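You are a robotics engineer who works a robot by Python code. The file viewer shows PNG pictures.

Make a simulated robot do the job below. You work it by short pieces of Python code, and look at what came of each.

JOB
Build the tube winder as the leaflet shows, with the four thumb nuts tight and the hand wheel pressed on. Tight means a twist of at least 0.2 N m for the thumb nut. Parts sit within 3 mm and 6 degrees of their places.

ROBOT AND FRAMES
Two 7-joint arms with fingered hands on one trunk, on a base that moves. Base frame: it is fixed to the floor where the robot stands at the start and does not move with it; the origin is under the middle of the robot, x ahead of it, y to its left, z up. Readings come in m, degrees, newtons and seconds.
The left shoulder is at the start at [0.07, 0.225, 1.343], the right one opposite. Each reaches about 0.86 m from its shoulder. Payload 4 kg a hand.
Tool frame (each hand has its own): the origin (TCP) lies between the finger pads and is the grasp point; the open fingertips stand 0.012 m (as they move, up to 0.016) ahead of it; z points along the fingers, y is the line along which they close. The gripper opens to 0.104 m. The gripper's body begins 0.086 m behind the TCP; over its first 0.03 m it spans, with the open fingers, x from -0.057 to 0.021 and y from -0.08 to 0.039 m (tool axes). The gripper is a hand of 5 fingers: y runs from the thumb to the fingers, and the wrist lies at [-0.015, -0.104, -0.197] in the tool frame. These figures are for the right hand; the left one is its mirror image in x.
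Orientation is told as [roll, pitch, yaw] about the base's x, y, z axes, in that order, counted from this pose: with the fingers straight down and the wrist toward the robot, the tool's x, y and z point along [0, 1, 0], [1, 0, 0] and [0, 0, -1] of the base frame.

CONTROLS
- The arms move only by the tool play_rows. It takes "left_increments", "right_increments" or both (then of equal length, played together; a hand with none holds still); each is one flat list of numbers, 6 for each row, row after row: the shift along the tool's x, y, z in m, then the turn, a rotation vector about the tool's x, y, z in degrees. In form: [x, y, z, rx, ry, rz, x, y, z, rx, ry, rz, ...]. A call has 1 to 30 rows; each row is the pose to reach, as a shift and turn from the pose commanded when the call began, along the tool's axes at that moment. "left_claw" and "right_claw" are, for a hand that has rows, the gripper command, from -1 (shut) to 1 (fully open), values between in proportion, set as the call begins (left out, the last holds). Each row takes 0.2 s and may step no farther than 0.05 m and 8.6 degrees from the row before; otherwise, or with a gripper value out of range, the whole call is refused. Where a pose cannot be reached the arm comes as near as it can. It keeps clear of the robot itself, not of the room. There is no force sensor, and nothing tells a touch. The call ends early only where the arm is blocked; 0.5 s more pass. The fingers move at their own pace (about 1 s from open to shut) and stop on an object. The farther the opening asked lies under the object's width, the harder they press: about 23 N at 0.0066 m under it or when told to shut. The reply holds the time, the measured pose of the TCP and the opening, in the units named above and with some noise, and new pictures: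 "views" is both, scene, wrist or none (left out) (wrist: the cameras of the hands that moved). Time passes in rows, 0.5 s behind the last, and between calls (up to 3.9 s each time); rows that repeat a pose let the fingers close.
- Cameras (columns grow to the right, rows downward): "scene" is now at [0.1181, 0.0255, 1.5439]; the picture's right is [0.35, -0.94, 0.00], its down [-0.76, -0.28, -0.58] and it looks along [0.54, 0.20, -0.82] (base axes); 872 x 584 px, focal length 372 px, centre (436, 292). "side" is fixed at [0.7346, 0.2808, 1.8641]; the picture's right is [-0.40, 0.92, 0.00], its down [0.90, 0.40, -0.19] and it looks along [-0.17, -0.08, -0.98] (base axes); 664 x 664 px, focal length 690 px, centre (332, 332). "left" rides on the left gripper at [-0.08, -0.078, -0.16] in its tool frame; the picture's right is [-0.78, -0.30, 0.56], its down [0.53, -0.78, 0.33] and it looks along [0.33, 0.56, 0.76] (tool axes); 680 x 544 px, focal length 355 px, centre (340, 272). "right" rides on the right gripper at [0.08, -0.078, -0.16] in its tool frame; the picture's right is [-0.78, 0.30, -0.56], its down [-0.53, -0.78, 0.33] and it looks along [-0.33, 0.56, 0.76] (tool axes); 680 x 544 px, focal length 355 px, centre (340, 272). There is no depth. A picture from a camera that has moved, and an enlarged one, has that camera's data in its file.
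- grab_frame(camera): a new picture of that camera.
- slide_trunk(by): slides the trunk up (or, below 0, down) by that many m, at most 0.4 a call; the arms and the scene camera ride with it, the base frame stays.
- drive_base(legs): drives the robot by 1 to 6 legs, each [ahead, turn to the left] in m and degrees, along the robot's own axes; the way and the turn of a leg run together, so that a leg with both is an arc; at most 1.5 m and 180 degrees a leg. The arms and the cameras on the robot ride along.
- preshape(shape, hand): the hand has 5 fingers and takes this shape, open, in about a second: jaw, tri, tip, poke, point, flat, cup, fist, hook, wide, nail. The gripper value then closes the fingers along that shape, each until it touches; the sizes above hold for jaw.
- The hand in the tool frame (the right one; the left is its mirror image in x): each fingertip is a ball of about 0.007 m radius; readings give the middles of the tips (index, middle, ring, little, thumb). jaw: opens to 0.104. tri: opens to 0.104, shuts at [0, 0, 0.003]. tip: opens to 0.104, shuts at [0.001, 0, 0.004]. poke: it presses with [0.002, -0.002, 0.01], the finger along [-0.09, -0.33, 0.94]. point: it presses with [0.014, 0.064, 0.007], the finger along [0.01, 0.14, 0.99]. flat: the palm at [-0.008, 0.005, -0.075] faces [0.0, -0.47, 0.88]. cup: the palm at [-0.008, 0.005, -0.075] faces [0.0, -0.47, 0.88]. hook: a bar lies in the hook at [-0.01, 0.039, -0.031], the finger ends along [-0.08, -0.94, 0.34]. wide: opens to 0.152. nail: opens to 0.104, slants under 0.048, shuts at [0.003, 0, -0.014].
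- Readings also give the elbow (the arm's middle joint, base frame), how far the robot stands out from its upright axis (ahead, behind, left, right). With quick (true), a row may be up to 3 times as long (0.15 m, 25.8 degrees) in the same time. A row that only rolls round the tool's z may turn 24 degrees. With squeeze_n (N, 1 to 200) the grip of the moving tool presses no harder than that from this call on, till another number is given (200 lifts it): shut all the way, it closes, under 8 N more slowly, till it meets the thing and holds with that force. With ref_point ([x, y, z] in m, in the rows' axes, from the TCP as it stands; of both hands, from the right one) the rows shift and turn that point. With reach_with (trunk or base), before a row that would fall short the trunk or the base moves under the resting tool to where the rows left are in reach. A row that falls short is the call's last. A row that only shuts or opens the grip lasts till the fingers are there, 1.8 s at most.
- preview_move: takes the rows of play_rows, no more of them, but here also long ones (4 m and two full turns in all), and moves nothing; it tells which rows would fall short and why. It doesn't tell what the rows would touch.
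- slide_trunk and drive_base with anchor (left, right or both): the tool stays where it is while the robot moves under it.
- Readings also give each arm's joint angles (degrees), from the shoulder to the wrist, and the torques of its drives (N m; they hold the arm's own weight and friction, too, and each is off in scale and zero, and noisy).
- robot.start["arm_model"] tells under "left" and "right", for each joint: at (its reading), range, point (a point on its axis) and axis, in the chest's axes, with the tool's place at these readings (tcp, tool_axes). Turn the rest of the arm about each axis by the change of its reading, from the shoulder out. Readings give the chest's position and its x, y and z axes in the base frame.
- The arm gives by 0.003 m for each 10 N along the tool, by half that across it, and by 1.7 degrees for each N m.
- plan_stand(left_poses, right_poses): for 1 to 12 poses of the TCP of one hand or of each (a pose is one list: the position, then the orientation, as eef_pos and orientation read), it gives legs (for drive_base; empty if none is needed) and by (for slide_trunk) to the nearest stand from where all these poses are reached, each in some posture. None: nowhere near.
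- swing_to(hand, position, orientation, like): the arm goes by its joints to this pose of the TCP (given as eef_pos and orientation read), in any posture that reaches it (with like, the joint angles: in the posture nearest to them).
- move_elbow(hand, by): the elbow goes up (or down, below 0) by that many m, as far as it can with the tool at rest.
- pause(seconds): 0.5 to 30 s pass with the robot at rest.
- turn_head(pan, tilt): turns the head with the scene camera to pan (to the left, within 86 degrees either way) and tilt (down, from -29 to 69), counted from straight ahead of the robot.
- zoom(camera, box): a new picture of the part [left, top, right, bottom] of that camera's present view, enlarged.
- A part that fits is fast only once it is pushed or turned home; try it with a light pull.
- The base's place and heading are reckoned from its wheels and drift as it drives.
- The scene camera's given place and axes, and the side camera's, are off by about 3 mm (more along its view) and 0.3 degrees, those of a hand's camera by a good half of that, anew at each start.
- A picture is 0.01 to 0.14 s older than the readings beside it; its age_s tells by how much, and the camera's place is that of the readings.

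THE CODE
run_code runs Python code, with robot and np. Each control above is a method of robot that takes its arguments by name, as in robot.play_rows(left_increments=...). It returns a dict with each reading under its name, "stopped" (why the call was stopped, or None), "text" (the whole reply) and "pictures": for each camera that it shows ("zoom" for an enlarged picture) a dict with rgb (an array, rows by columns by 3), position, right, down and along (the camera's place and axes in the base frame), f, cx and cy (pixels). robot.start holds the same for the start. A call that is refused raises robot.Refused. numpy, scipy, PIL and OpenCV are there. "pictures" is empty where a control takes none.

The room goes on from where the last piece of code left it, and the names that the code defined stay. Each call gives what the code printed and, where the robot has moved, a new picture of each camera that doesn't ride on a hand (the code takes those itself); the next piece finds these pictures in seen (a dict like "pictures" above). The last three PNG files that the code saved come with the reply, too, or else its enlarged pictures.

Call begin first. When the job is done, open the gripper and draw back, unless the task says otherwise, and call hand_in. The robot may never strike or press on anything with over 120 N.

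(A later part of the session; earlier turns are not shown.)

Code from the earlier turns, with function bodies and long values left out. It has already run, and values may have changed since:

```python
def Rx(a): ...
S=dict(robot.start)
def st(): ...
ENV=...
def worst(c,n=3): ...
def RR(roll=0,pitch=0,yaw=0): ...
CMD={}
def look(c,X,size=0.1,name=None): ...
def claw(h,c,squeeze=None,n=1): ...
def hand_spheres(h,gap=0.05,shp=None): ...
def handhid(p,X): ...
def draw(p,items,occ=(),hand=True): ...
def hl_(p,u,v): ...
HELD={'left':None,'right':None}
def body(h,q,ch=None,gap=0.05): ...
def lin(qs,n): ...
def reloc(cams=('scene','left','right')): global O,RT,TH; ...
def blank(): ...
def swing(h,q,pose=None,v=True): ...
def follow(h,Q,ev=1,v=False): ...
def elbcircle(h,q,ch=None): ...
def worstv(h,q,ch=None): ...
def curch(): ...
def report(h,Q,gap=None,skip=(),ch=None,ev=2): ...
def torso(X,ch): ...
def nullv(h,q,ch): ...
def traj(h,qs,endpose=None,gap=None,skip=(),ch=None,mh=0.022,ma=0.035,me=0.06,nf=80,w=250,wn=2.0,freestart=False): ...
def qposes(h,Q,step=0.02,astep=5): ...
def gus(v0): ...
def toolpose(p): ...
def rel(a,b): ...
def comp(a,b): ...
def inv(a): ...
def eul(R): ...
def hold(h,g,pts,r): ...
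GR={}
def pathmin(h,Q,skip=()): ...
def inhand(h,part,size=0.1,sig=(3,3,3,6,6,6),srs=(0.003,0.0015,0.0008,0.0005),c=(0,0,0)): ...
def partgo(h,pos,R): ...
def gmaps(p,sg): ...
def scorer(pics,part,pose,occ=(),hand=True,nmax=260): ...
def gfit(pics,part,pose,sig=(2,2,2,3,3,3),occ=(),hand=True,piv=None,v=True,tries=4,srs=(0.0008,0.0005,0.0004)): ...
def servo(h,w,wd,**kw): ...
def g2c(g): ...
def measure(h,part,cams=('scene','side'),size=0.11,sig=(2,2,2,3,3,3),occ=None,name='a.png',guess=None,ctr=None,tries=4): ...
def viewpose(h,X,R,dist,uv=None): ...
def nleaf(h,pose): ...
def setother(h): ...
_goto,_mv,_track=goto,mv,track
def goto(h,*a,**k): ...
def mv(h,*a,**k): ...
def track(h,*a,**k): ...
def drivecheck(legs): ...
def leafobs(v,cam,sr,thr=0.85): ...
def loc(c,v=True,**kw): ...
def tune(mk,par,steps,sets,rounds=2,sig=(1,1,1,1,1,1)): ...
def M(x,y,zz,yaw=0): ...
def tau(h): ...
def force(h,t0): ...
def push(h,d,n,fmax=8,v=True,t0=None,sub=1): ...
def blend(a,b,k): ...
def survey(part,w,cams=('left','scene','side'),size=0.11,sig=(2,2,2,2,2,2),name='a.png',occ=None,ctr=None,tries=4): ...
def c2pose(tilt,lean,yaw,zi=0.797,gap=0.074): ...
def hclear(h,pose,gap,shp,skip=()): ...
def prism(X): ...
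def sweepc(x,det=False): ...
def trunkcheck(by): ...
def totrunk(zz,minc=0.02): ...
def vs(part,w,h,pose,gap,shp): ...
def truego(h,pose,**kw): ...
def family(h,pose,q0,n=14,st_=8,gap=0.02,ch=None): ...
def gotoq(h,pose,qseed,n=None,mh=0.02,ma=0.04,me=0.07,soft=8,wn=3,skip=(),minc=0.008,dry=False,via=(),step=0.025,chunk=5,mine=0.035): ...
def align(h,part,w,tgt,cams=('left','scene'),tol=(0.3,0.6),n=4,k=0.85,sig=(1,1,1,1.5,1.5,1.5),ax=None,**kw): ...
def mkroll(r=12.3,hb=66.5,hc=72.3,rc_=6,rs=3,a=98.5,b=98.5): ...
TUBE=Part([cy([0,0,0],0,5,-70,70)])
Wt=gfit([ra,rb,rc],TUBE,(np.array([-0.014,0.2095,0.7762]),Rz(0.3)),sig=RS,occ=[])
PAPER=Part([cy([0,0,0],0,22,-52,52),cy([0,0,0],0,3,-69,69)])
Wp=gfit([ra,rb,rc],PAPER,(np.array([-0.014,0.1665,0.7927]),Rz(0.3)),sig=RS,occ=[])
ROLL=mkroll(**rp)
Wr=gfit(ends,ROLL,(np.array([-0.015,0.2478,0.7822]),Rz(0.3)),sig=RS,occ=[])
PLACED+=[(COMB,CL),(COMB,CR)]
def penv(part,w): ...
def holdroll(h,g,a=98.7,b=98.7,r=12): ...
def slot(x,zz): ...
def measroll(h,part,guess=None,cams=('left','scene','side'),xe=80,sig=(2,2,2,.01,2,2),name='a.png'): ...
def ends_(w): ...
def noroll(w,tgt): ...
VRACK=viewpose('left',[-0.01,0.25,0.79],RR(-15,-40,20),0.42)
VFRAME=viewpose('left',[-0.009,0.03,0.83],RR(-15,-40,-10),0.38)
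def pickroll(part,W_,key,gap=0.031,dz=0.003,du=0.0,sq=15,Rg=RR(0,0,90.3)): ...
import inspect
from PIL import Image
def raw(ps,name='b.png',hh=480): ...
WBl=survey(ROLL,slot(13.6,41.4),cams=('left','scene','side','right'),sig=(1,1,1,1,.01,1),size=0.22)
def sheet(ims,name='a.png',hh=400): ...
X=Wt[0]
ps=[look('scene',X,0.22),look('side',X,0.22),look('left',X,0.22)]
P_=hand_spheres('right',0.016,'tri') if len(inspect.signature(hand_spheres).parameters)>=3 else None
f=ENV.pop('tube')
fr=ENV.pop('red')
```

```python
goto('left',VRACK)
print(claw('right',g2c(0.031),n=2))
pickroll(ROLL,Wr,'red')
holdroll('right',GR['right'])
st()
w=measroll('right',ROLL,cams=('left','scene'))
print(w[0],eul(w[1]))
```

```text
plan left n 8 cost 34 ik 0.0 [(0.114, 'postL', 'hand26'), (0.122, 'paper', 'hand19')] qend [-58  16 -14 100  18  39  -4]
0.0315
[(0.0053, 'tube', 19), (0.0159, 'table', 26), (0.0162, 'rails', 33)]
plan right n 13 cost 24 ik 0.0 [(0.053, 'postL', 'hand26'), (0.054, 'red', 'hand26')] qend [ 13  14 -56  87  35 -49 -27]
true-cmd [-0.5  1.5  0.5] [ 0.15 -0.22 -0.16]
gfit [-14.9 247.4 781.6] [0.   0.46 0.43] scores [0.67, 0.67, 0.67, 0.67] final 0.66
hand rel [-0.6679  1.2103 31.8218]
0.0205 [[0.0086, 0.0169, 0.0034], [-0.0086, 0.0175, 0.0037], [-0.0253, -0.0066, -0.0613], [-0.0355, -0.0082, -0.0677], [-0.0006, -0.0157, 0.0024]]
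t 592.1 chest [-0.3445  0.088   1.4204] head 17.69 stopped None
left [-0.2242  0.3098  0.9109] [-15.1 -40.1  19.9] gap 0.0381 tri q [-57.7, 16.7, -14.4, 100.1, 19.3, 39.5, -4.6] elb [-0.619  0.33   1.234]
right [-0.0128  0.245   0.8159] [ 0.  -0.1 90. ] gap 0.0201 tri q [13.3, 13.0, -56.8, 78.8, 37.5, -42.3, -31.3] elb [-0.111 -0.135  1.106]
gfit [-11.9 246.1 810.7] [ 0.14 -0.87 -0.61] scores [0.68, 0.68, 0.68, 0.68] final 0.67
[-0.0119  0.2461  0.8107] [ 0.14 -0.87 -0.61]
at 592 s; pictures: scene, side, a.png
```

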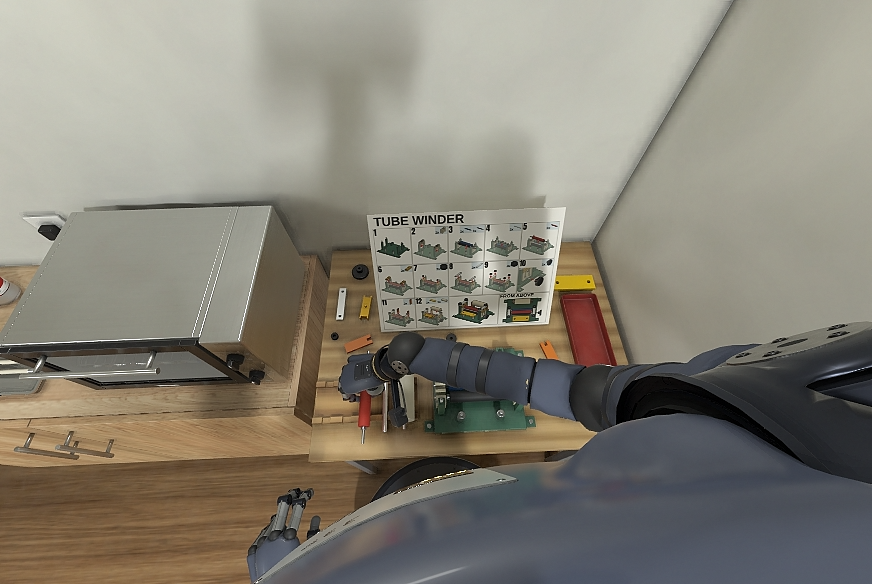

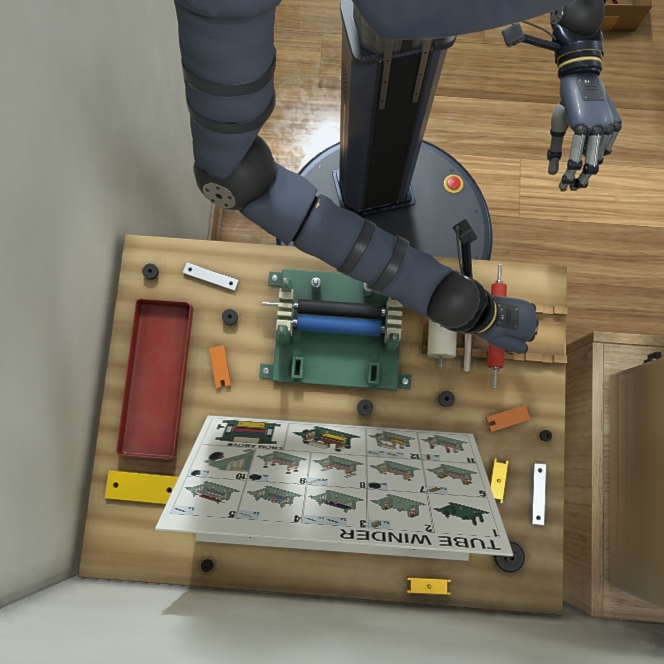

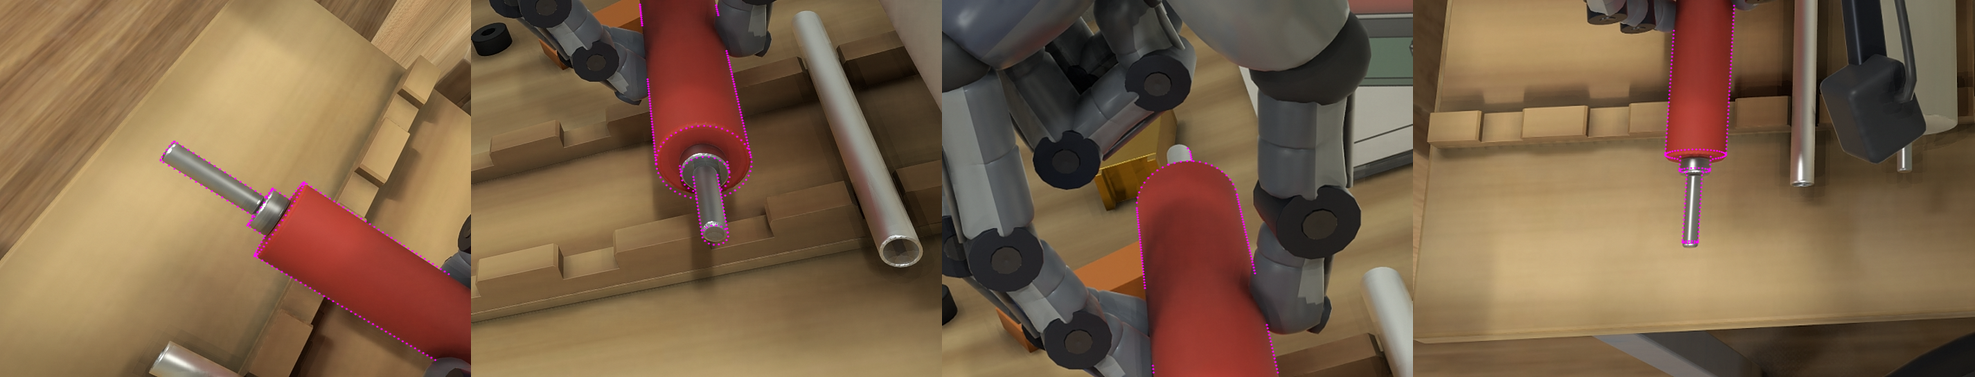

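```python
Wpk=(np.array([-0.0153,0.3383,0.7821]),Wr[1])
servo('right',w,noroll(w,(Wpk[0]+[0,0,0.028],Wpk[1])),step=0.015,v=False)
w=measroll('right',ROLL,cams=('left','scene','side'),name=None)
servo('right',w,noroll(w,(Wpk[0]+[0,0,0.010],Wpk[1])),v=False)
w=measroll('right',ROLL,cams=('left','scene','side'))
print((w[0]-Wpk[0])*1000,eul(w[1]))
```

```text
gfit [-18.4 338.3 811.5] [0.15 1.33 0.59] scores [0.58, 0.58, 0.58, 0.58] final 0.57
gfit [-15.1 338.1 792. ] [-0.09  0.33  1.34] scores [0.55, 0.55, 0.55, 0.55] final 0.54
[ 0.2403 -0.1588  9.936 ] [-0.09  0.33  1.34]
at 595 s; pictures: scene, side, a.png
```

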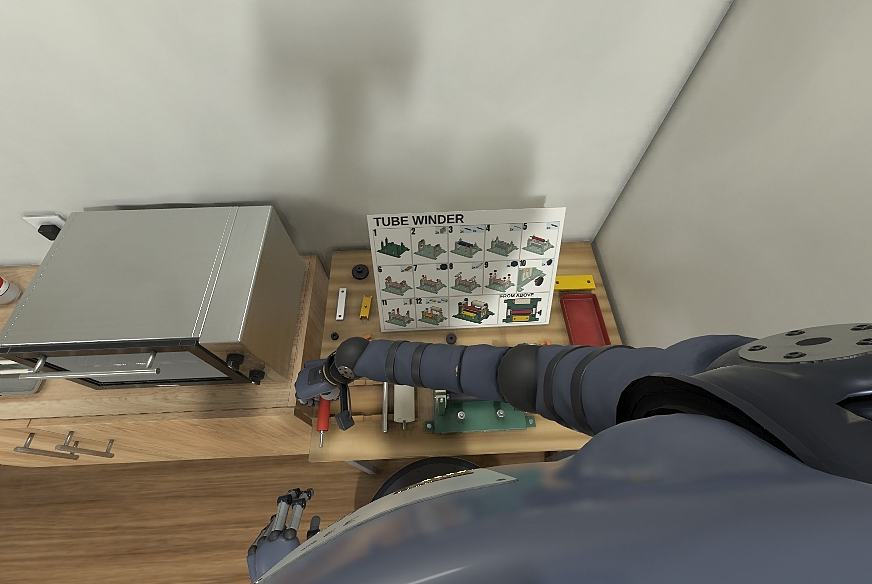

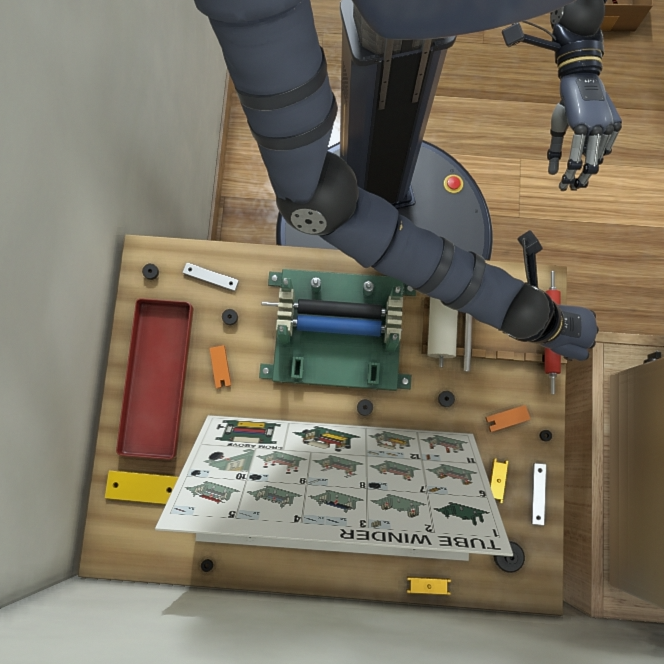

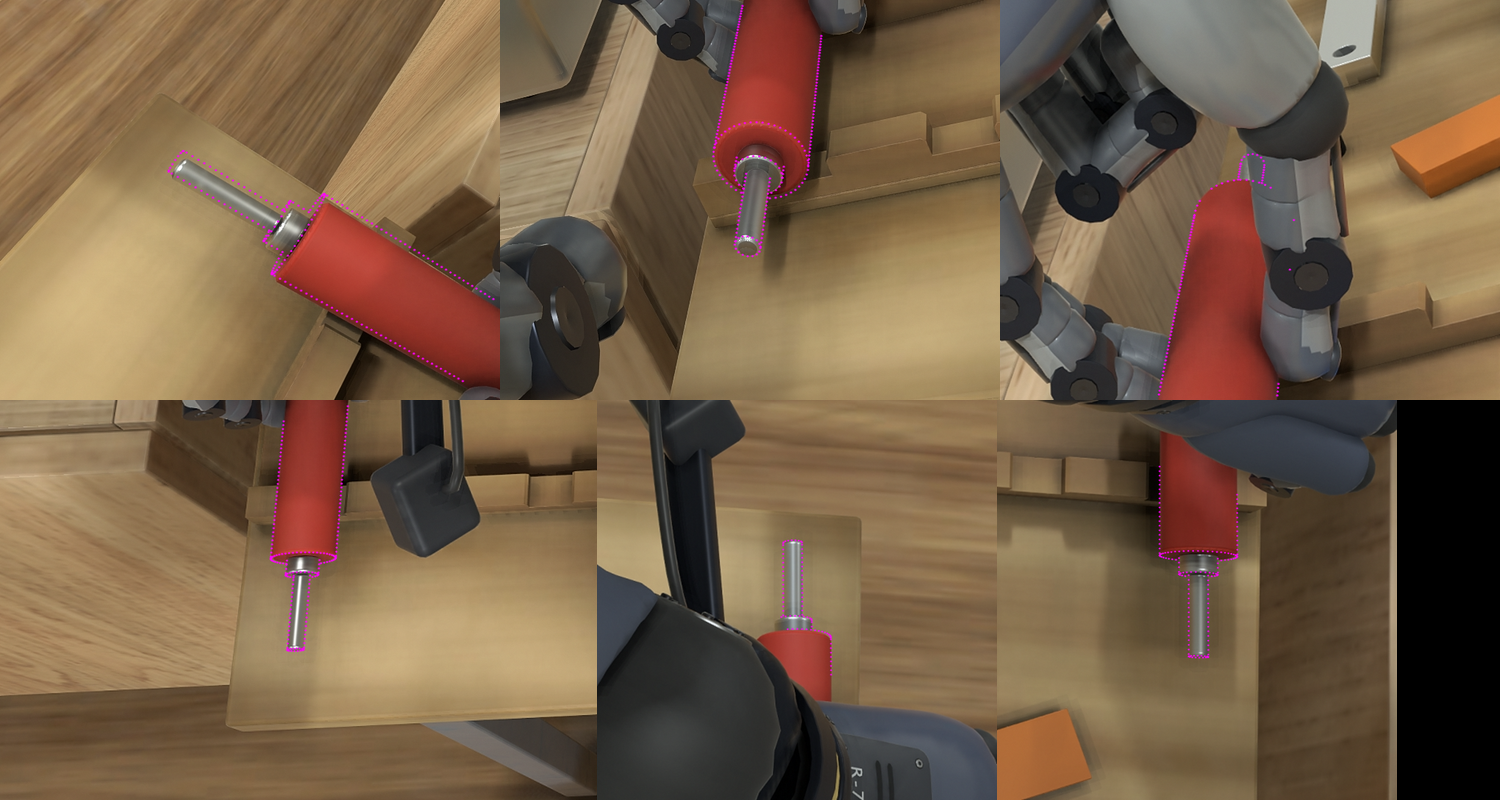

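```python
servo('right',w,noroll(w,(Wpk[0]+[0,0,0.009],Wpk[1])),v=False)
print(push('right',[0,0,-0.0095],5,fmax=5))
print(claw('right',g2c(0.033),n=4)); HELD['right']=None
print(push('right',[0,0,0.03],4,fmax=5,v=False))
mv('right',d=[0,-0.02,0.05],free=False,check=False,v=False)
Wr0=Wr
Wr=survey(ROLL,Wpk,cams=('left','scene','side'),sig=(2,2,.5,.01,.3,.5),size=0.22)
ENV['red']=penv(ROLL,Wr)
```

```text
1.9 [-0.0, 0.0, 0.0] [0.7, 0.1, -0.2]
3.8 [-0.0, 0.2, -0.2] [-0.3, 0.5, 0.3]
5.7 [0.3, 2.2, -0.5] [-0.2, 0.4, -0.0]
7.6 [1.5, 3.4, -2.8] [-0.1, 0.4, 0.6]
9.5 [-0.5, -1.3, 2.0] [-0.1, -0.6, 0.9]
True
0.0332
True
gfit [-15.  336.8 782.3] [0.   0.5  0.53] scores [0.73, 0.73, 0.73, 0.73] final 0.72
at 604 s; pictures: scene, side, a.png
```

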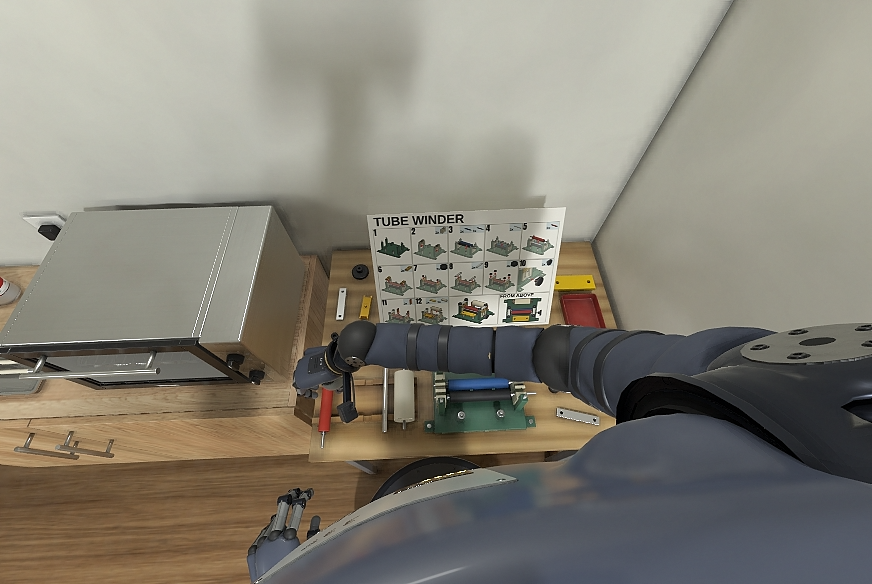

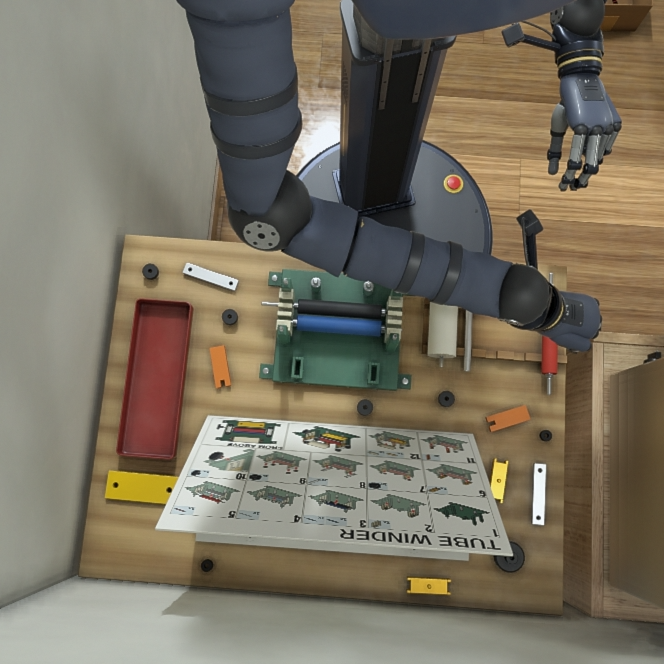

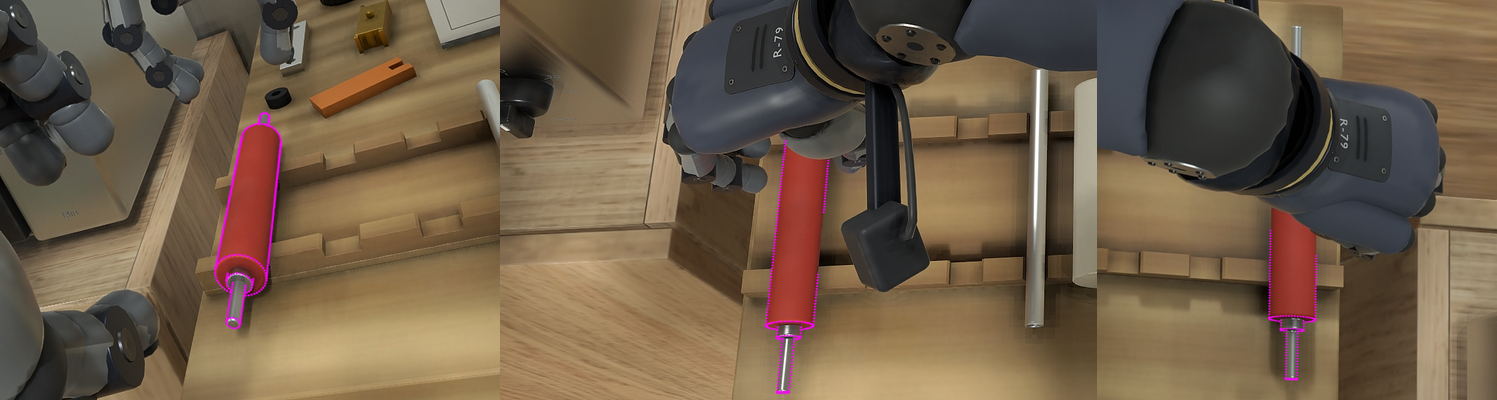

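```python
R=Rx(-29)@RR(0,0,90.25); gp=Wt[0]-R[:,2]*0.005
f=ENV.pop('tube')
for s in (0,0.005,0.01,0.02,0.03,0.05): print(s,worst(hclear('right',(gp-R[:,2]*s,R),0.016,'tri',('other',)),3))
ENV['tube']=f
claw('right',g2c(0.016),n=2)
goto('right',(gp-R[:,2]*0.07,R))
ENV.pop('tube')
truego('right',(gp-R[:,2]*0.03,R),step=0.01,v=False)
wk=survey(TUBE,Wt,cams=('right',),sig=(1,2,.3,.01,.1,.3),size=0.16)
tp=toolpose(survey.pics[0]); print('tube in tool',(rel(tp,wk)[0]*1000).round(1), (wk[0]-Wt[0])*1000, S['right_fingertips'])
```

```text
0 [(0.0016, 'paper', 20), (0.0027, 'table', 33), (0.0049, 'rails', 36)]
0.005 [(0.0049, 'paper', 20), (0.0071, 'table', 33), (0.0091, 'rails', 36)]
0.01 [(0.0077, 'paper', 19), (0.0114, 'table', 33), (0.0133, 'rails', 36)]
0.02 [(0.0136, 'paper', 19), (0.0162, 'rails', 31), (0.0202, 'table', 33)]
0.03 [(0.0198, 'rails', 33), (0.0208, 'paper', 19), (0.0289, 'table', 33)]
0.05 [(0.0319, 'rails', 33), (0.0374, 'paper', 19), (0.0462, 'red', 29)]
plan right n 8 cost 14 ik 0.0 [(0.047, 'rails', 'hand33'), (0.055, 'paper', 'hand19')] qend [ 32   3 -77  70  34 -70  -6]
true-cmd [ 0.3  2.  -0.9] [ 0.25  0.04 -0.06]
gfit [-14.  209.3 774.1] [0.   0.17 0.23] scores [0.77, 0.77, 0.77, 0.77] final 0.75
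tube in tool [-1.2 -1.2 34.8] [ 0.7881 -1.0552 -0.0182] [[0.0078, 0.0147, 0.0039], [-0.0085, 0.0158, 0.0039], [-0.0253, -0.0065, -0.055], [-0.0361, -0.0084, -0.0615], [-0.0003, -0.0162, 0.003]]
at 610 s; pictures: scene, side, a.png
```

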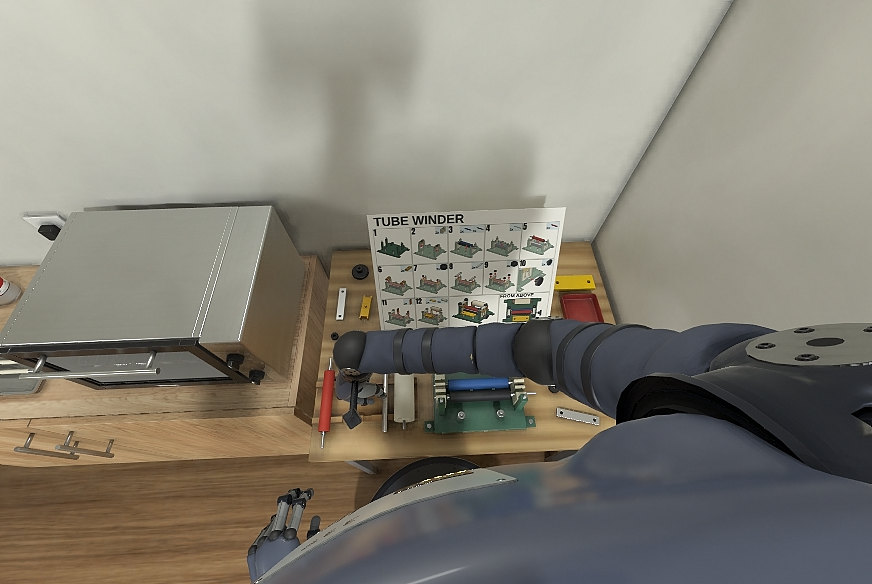

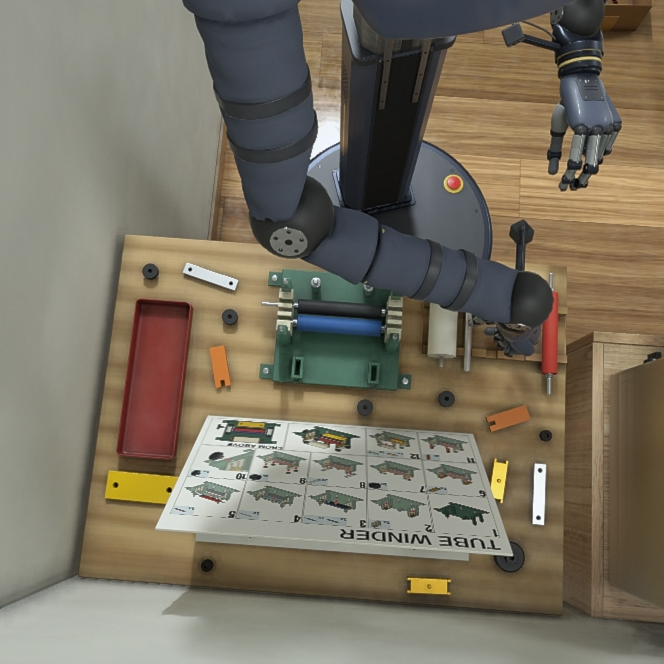

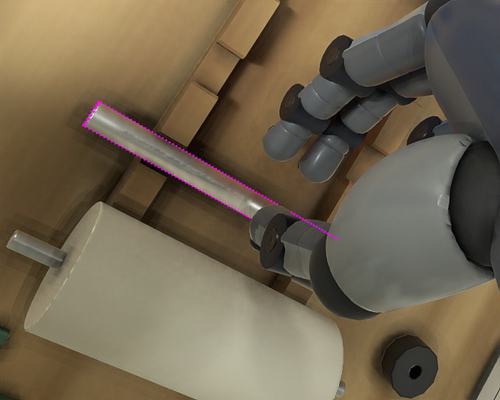

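```python
R=CMD['right'][1]
mv('right',d=R@[-0.0012,-0.0006,0.015],free=False,check=False,v=False,step=0.005)
wk=survey(TUBE,Wt,cams=('right',),sig=(1,2,.3,.01,.1,.3),size=0.16,name=None)
tp=toolpose(survey.pics[0]); d=rel(tp,wk)[0]; print('tube in tool',(d*1000).round(1))
print(push('right',R@(d-[d[0],-0.0005,0.0045]),5,fmax=3.5))
p1=look('left',Wt[0],0.08)
print(claw('right',-1,squeeze=12,n=3),S['right_fingertips'])
p2=look('left',Wt[0],0.08);p3=look('right',Wt[0],0.1)
sheet([p1,p2,p3])
```

```text
gfit [-14.2 209.1 774.1] [0.   0.18 0.21] scores [0.77, 0.77, 0.76, 0.76] final 0.75
tube in tool [-0.  -1.2 20.1]
3.1 [-0.0, 0.0, 0.0] [-0.1, -0.2, -1.0]
6.3 [-0.8, -2.2, 1.0] [0.3, 0.7, -0.0]
9.4 [-0.1, -0.8, 0.9] [-0.2, -1.6, 0.7]
12.5 [-0.5, -1.9, 1.6] [0.0, -0.1, -0.0]
15.7 [0.4, -0.1, 4.8] [-1.0, 2.0, 1.7]
contact at (np.float64(15.7), [0.4, -0.1, 4.8], [-1.0, 2.0, 1.7])
False
0.0063 [[0.0079, 0.0101, 0.0042], [-0.0089, 0.0098, 0.0038], [-0.0252, -0.007, -0.0612], [-0.0358, -0.0083, -0.0673], [0.0005, -0.0099, 0.0027]]
at 615 s; pictures: scene, side, a.png
```

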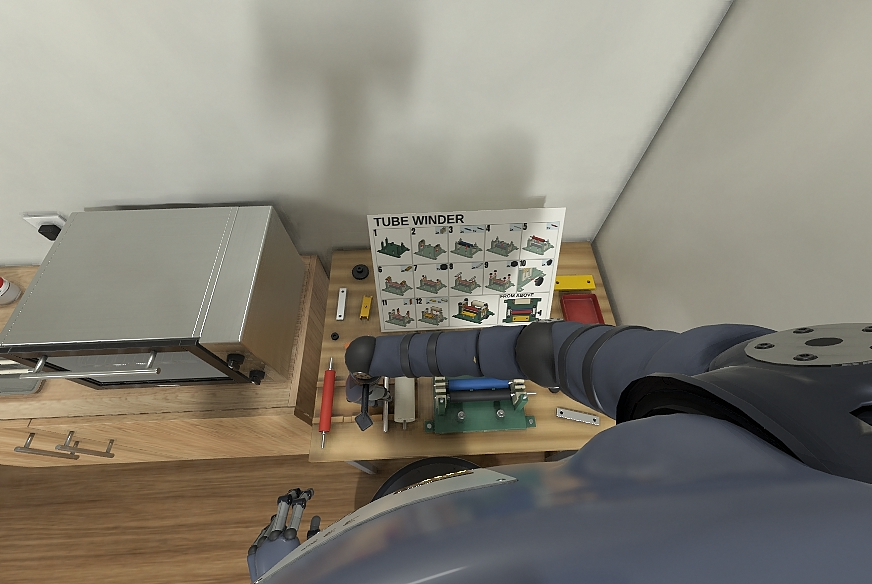

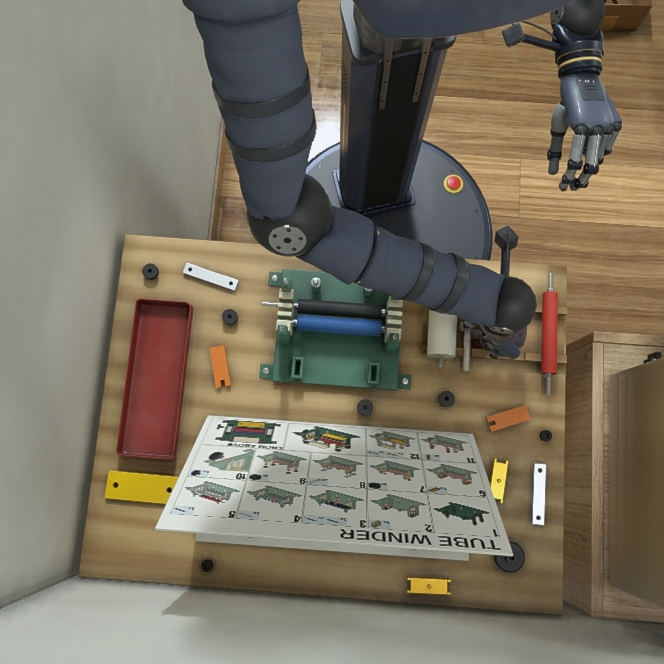

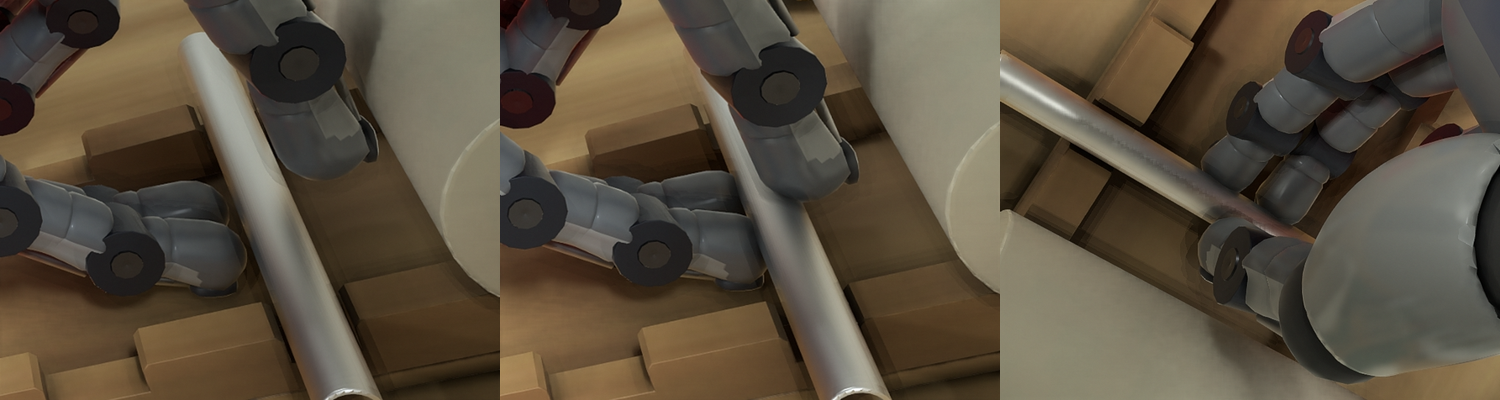

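```python
R=CMD['right'][1]
mv('right',d=np.array([0,0.003,0.012]),free=False,check=False,v=False,step=0.003)
mv('right',d=np.array([0,0.015,0.045]),free=False,check=False,v=False,step=0.008)
print(S['right_finger_gap'])
g=rel((gp,R),Wt); xs=np.linspace(-66,66,13)
def holdtube(g): GR['right']=g;HELD['right']=(g[0]+np.c_[xs,0*xs,0*xs]*1e-3@g[1].T,np.full(13,0.006))
holdtube(g)
w=measroll('right',TUBE,cams=('left','scene'),xe=55)
print(GR['right'][0]*1000,eul(GR['right'][1]))
```

```text
0.0055
gfit [-13.6 224.9 829.4] [ 0.07 -1.54  0.6 ] scores [0.64, 0.64, 0.64, 0.63] final 0.63
[-0.3643 -1.6334  7.7106] [-151.02    1.53 -179.55]
at 618 s; pictures: scene, side, a.png
```

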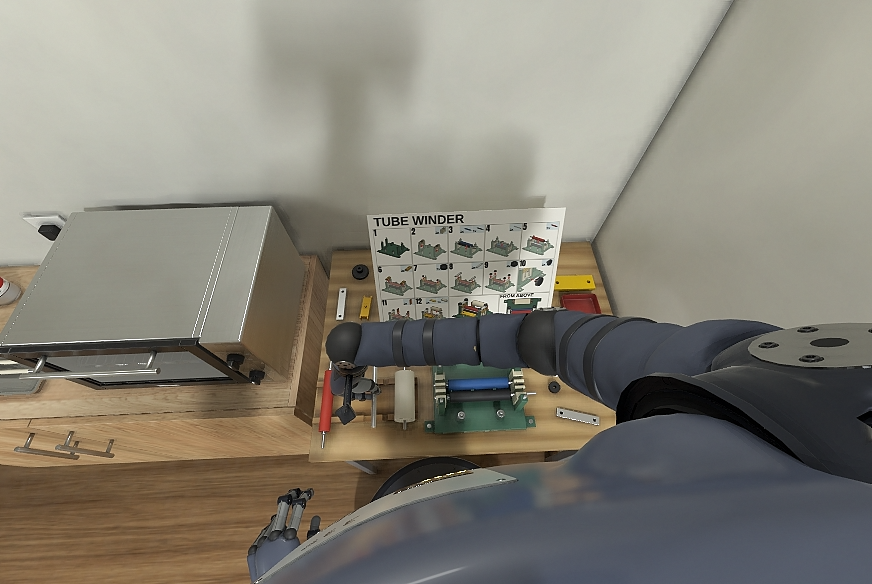

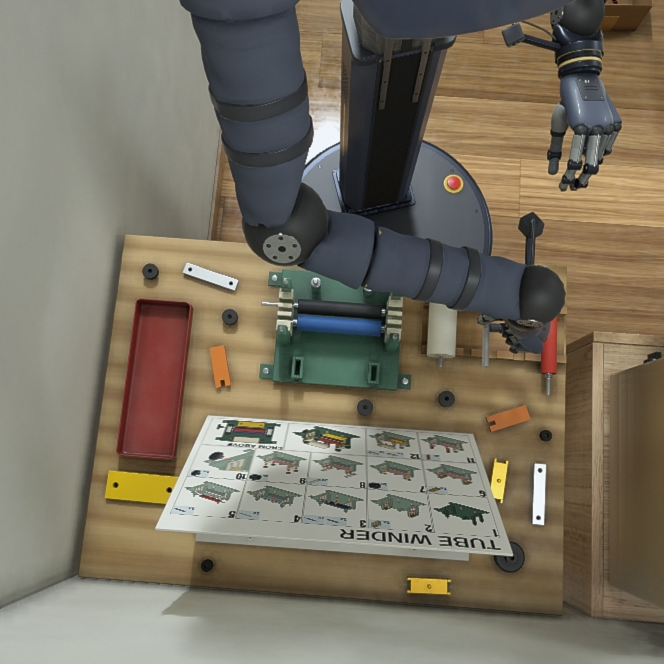

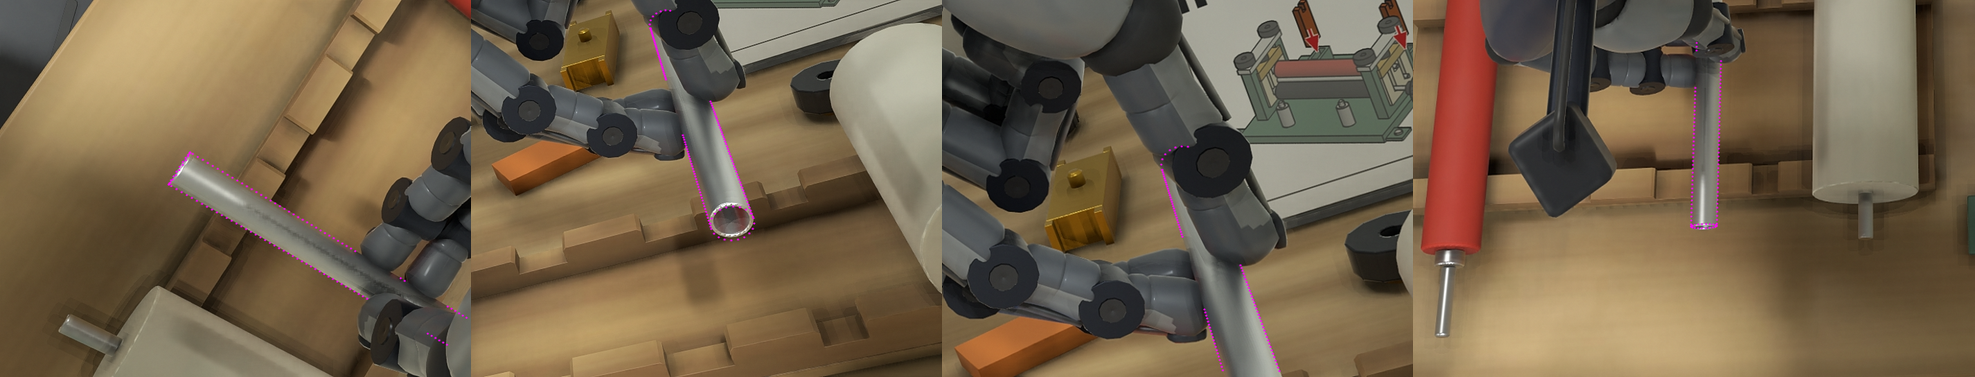

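```python
for i in range(4):
    claw('right',-1,n=3); print(S['time'] if 'time' in S else '',S['right_finger_gap'],S['right_fingertips'][0],S['right_fingertips'][1],S['right_fingertips'][4])
w=measroll('right',TUBE,cams=('left','scene'),xe=55,name=None)
print(GR['right'][0]*1000,eul(GR['right'][1]))
blank()
```

```text
619.1 0.0055 [0.0082, 0.0093, 0.0041] [-0.0091, 0.009, 0.0026] [0.0005, -0.0099, 0.0027]
619.8 0.0053 [0.0082, 0.0093, 0.0041] [-0.0082, 0.01, 0.0042] [0.0005, -0.0099, 0.0027]
620.5 0.0053 [0.0082, 0.0093, 0.0041] [-0.0082, 0.01, 0.0042] [0.0005, -0.0099, 0.0027]
621.2 0.0053 [0.0082, 0.0093, 0.0041] [-0.0082, 0.01, 0.0042] [0.0005, -0.0099, 0.0027]
gfit [-13.9 224.6 829.7] [ 0.03 -1.26  0.9 ] scores [0.67, 0.67, 0.67, 0.67] final 0.67
[ 0.15   -1.9123  7.283 ] [-151.02    1.44 -179.96]
at 621 s; pictures: scene, side, a.png
```

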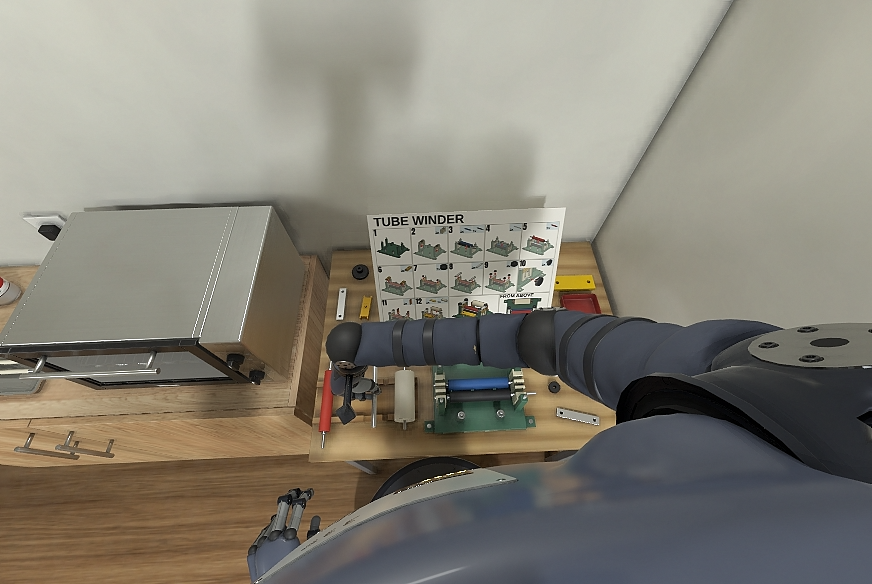

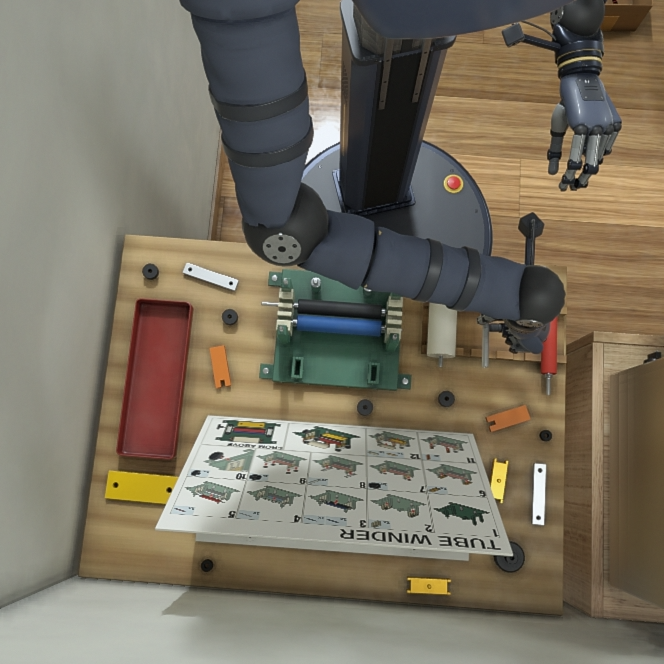

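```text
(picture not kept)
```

```python
holdtube(GR['right'])
for p_ in (0,10,20):
    Rt=RR(0,p_,0); tp=(M(-0.8,0.2,130)[0]-Rt@GR['right'][0],Rt)
    try: goto('right',tp,dry=True); q=goto.Q[-1]
    except Exception as e: print(p_,repr(e));continue
    ts=(M(-0.8,0.2,57)[0]-Rt@GR['right'][0],Rt)
    print(p_,worst(hclear('right',ts,0.01,'tri',('other',)),4))
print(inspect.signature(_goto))
blank()
```

```text
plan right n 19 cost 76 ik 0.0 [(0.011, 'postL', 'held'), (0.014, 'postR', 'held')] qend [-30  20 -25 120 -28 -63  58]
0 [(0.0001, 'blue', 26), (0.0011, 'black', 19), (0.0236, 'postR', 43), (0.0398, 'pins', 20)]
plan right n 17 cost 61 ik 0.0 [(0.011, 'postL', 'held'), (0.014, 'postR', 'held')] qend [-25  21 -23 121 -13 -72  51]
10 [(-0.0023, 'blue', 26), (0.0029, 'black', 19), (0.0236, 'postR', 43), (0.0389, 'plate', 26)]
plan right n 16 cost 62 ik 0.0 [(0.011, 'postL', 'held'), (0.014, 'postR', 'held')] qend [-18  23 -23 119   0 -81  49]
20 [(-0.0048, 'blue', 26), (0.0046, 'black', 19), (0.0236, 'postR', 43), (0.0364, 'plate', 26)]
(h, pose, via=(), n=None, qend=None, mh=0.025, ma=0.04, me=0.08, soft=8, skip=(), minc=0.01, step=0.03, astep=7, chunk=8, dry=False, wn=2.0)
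at 621 s; pictures: a.png
```

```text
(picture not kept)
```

```python
Rt=RR(0,0,0); tp=(M(-0.8,0.2,140)[0]-Rt@GR['right'][0],Rt)
goto('right',tp,step=0.022,astep=5)
goto('left',VFRAME)
st()
w=measroll('right',TUBE,xe=55); print(ends_(w))
print(GR['right'][0]*1000,eul(GR['right'][1]))
```

```text
plan right n 19 cost 65 ik 0.0 [(0.02, 'postL', 'held'), (0.023, 'postR', 'held')] qend [-30  20 -25 122 -27 -64  57]
plan left n 8 cost 32 ik 0.0 [(0.101, 'other', 'hand22'), (0.111, 'postL', 'hand26')] qend [-39  25 -35 107  10  17  -3]
t 635.8 chest [-0.345   0.0896  1.4196] head 17.69 stopped None
left [-0.1339  0.1746  0.9334] [-15.2 -40.   -9.7] gap 0.0381 tri q [-38.6, 24.8, -34.8, 106.5, 9.8, 16.8, -2.1] elb [-0.554  0.393  1.172]
right [-0.0077  0.0005  0.9052] [-0.1  0.1  0.2] gap 0.006 tri q [-30.0, 20.4, -25.7, 122.3, -27.4, -64.2, 57.5] elb [-0.31  -0.248  1.139]
gfit [ -8.7   0.2 897.1] [ 28.91  -1.53 -90.88] scores [0.77, 0.77, 0.77, 0.76] final 0.76
[array([  1.5,  83.6, 136.7]), array([ -0.1,  -0.4, 139. ]), array([ -1.8, -84.3, 141.3])]
[-0.133  -1.7815  7.7442] [-151.01    1.51 -178.9 ]
at 636 s; pictures: scene, side, a.png
```

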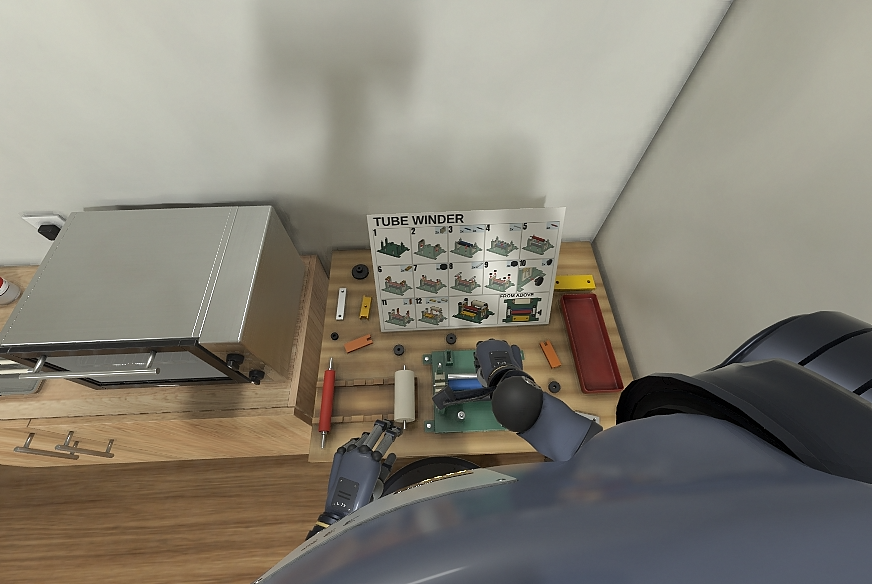

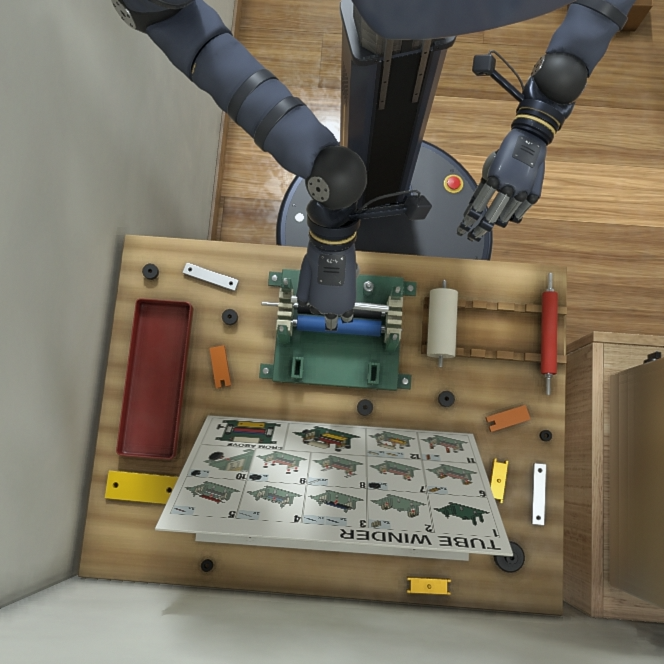

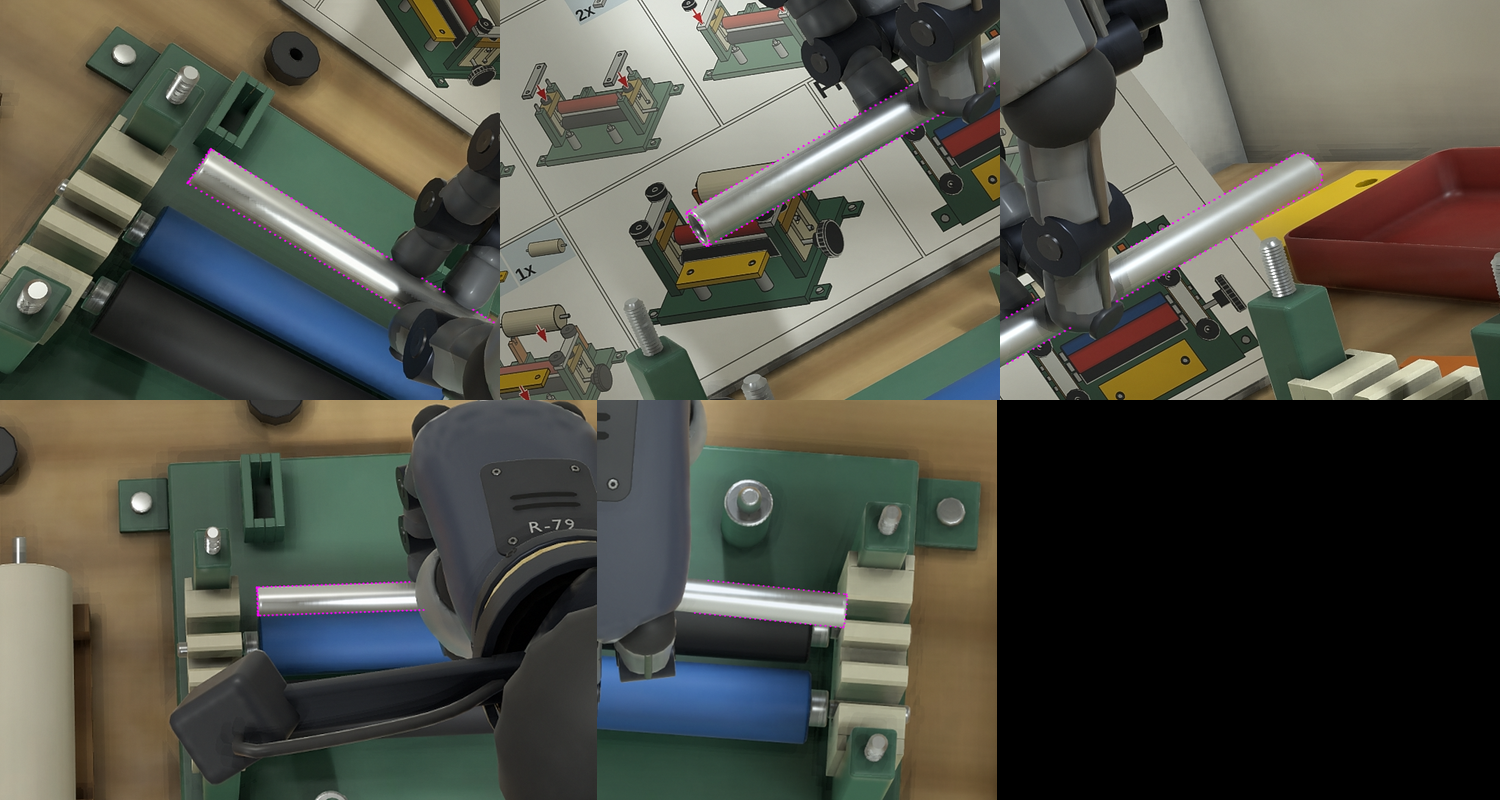

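```python
tg=M(-0.8,0.2,85,-90)
servo('right',w,noroll(w,tg),v=False,step=0.01)
w=measroll('right',TUBE,xe=55,name=None); print(ends_(w))
tg=M(-0.8,0.2,64,-90)
servo('right',w,noroll(w,tg),v=False,step=0.005)
w=measroll('right',TUBE,xe=55); print(ends_(w))
```

```text
gfit [ -9.3   0.9 843.5] [ 28.86   1.88 -88.81] scores [0.81, 0.81, 0.81, 0.81] final 0.8
[array([-2.1, 84.3, 88.2]), array([-0.7,  0.4, 85.4]), array([  0.7, -83.6,  82.7])]
gfit [ -9.6   0.3 821.7] [ 28.69  -0.88 -88.84] scores [0.87, 0.87, 0.87, 0.87] final 0.87
[array([-2.4, 83.7, 62.3]), array([-1. , -0.2, 63.6]), array([  0.3, -84.2,  65. ])]
at 639 s; pictures: scene, side, a.png
```

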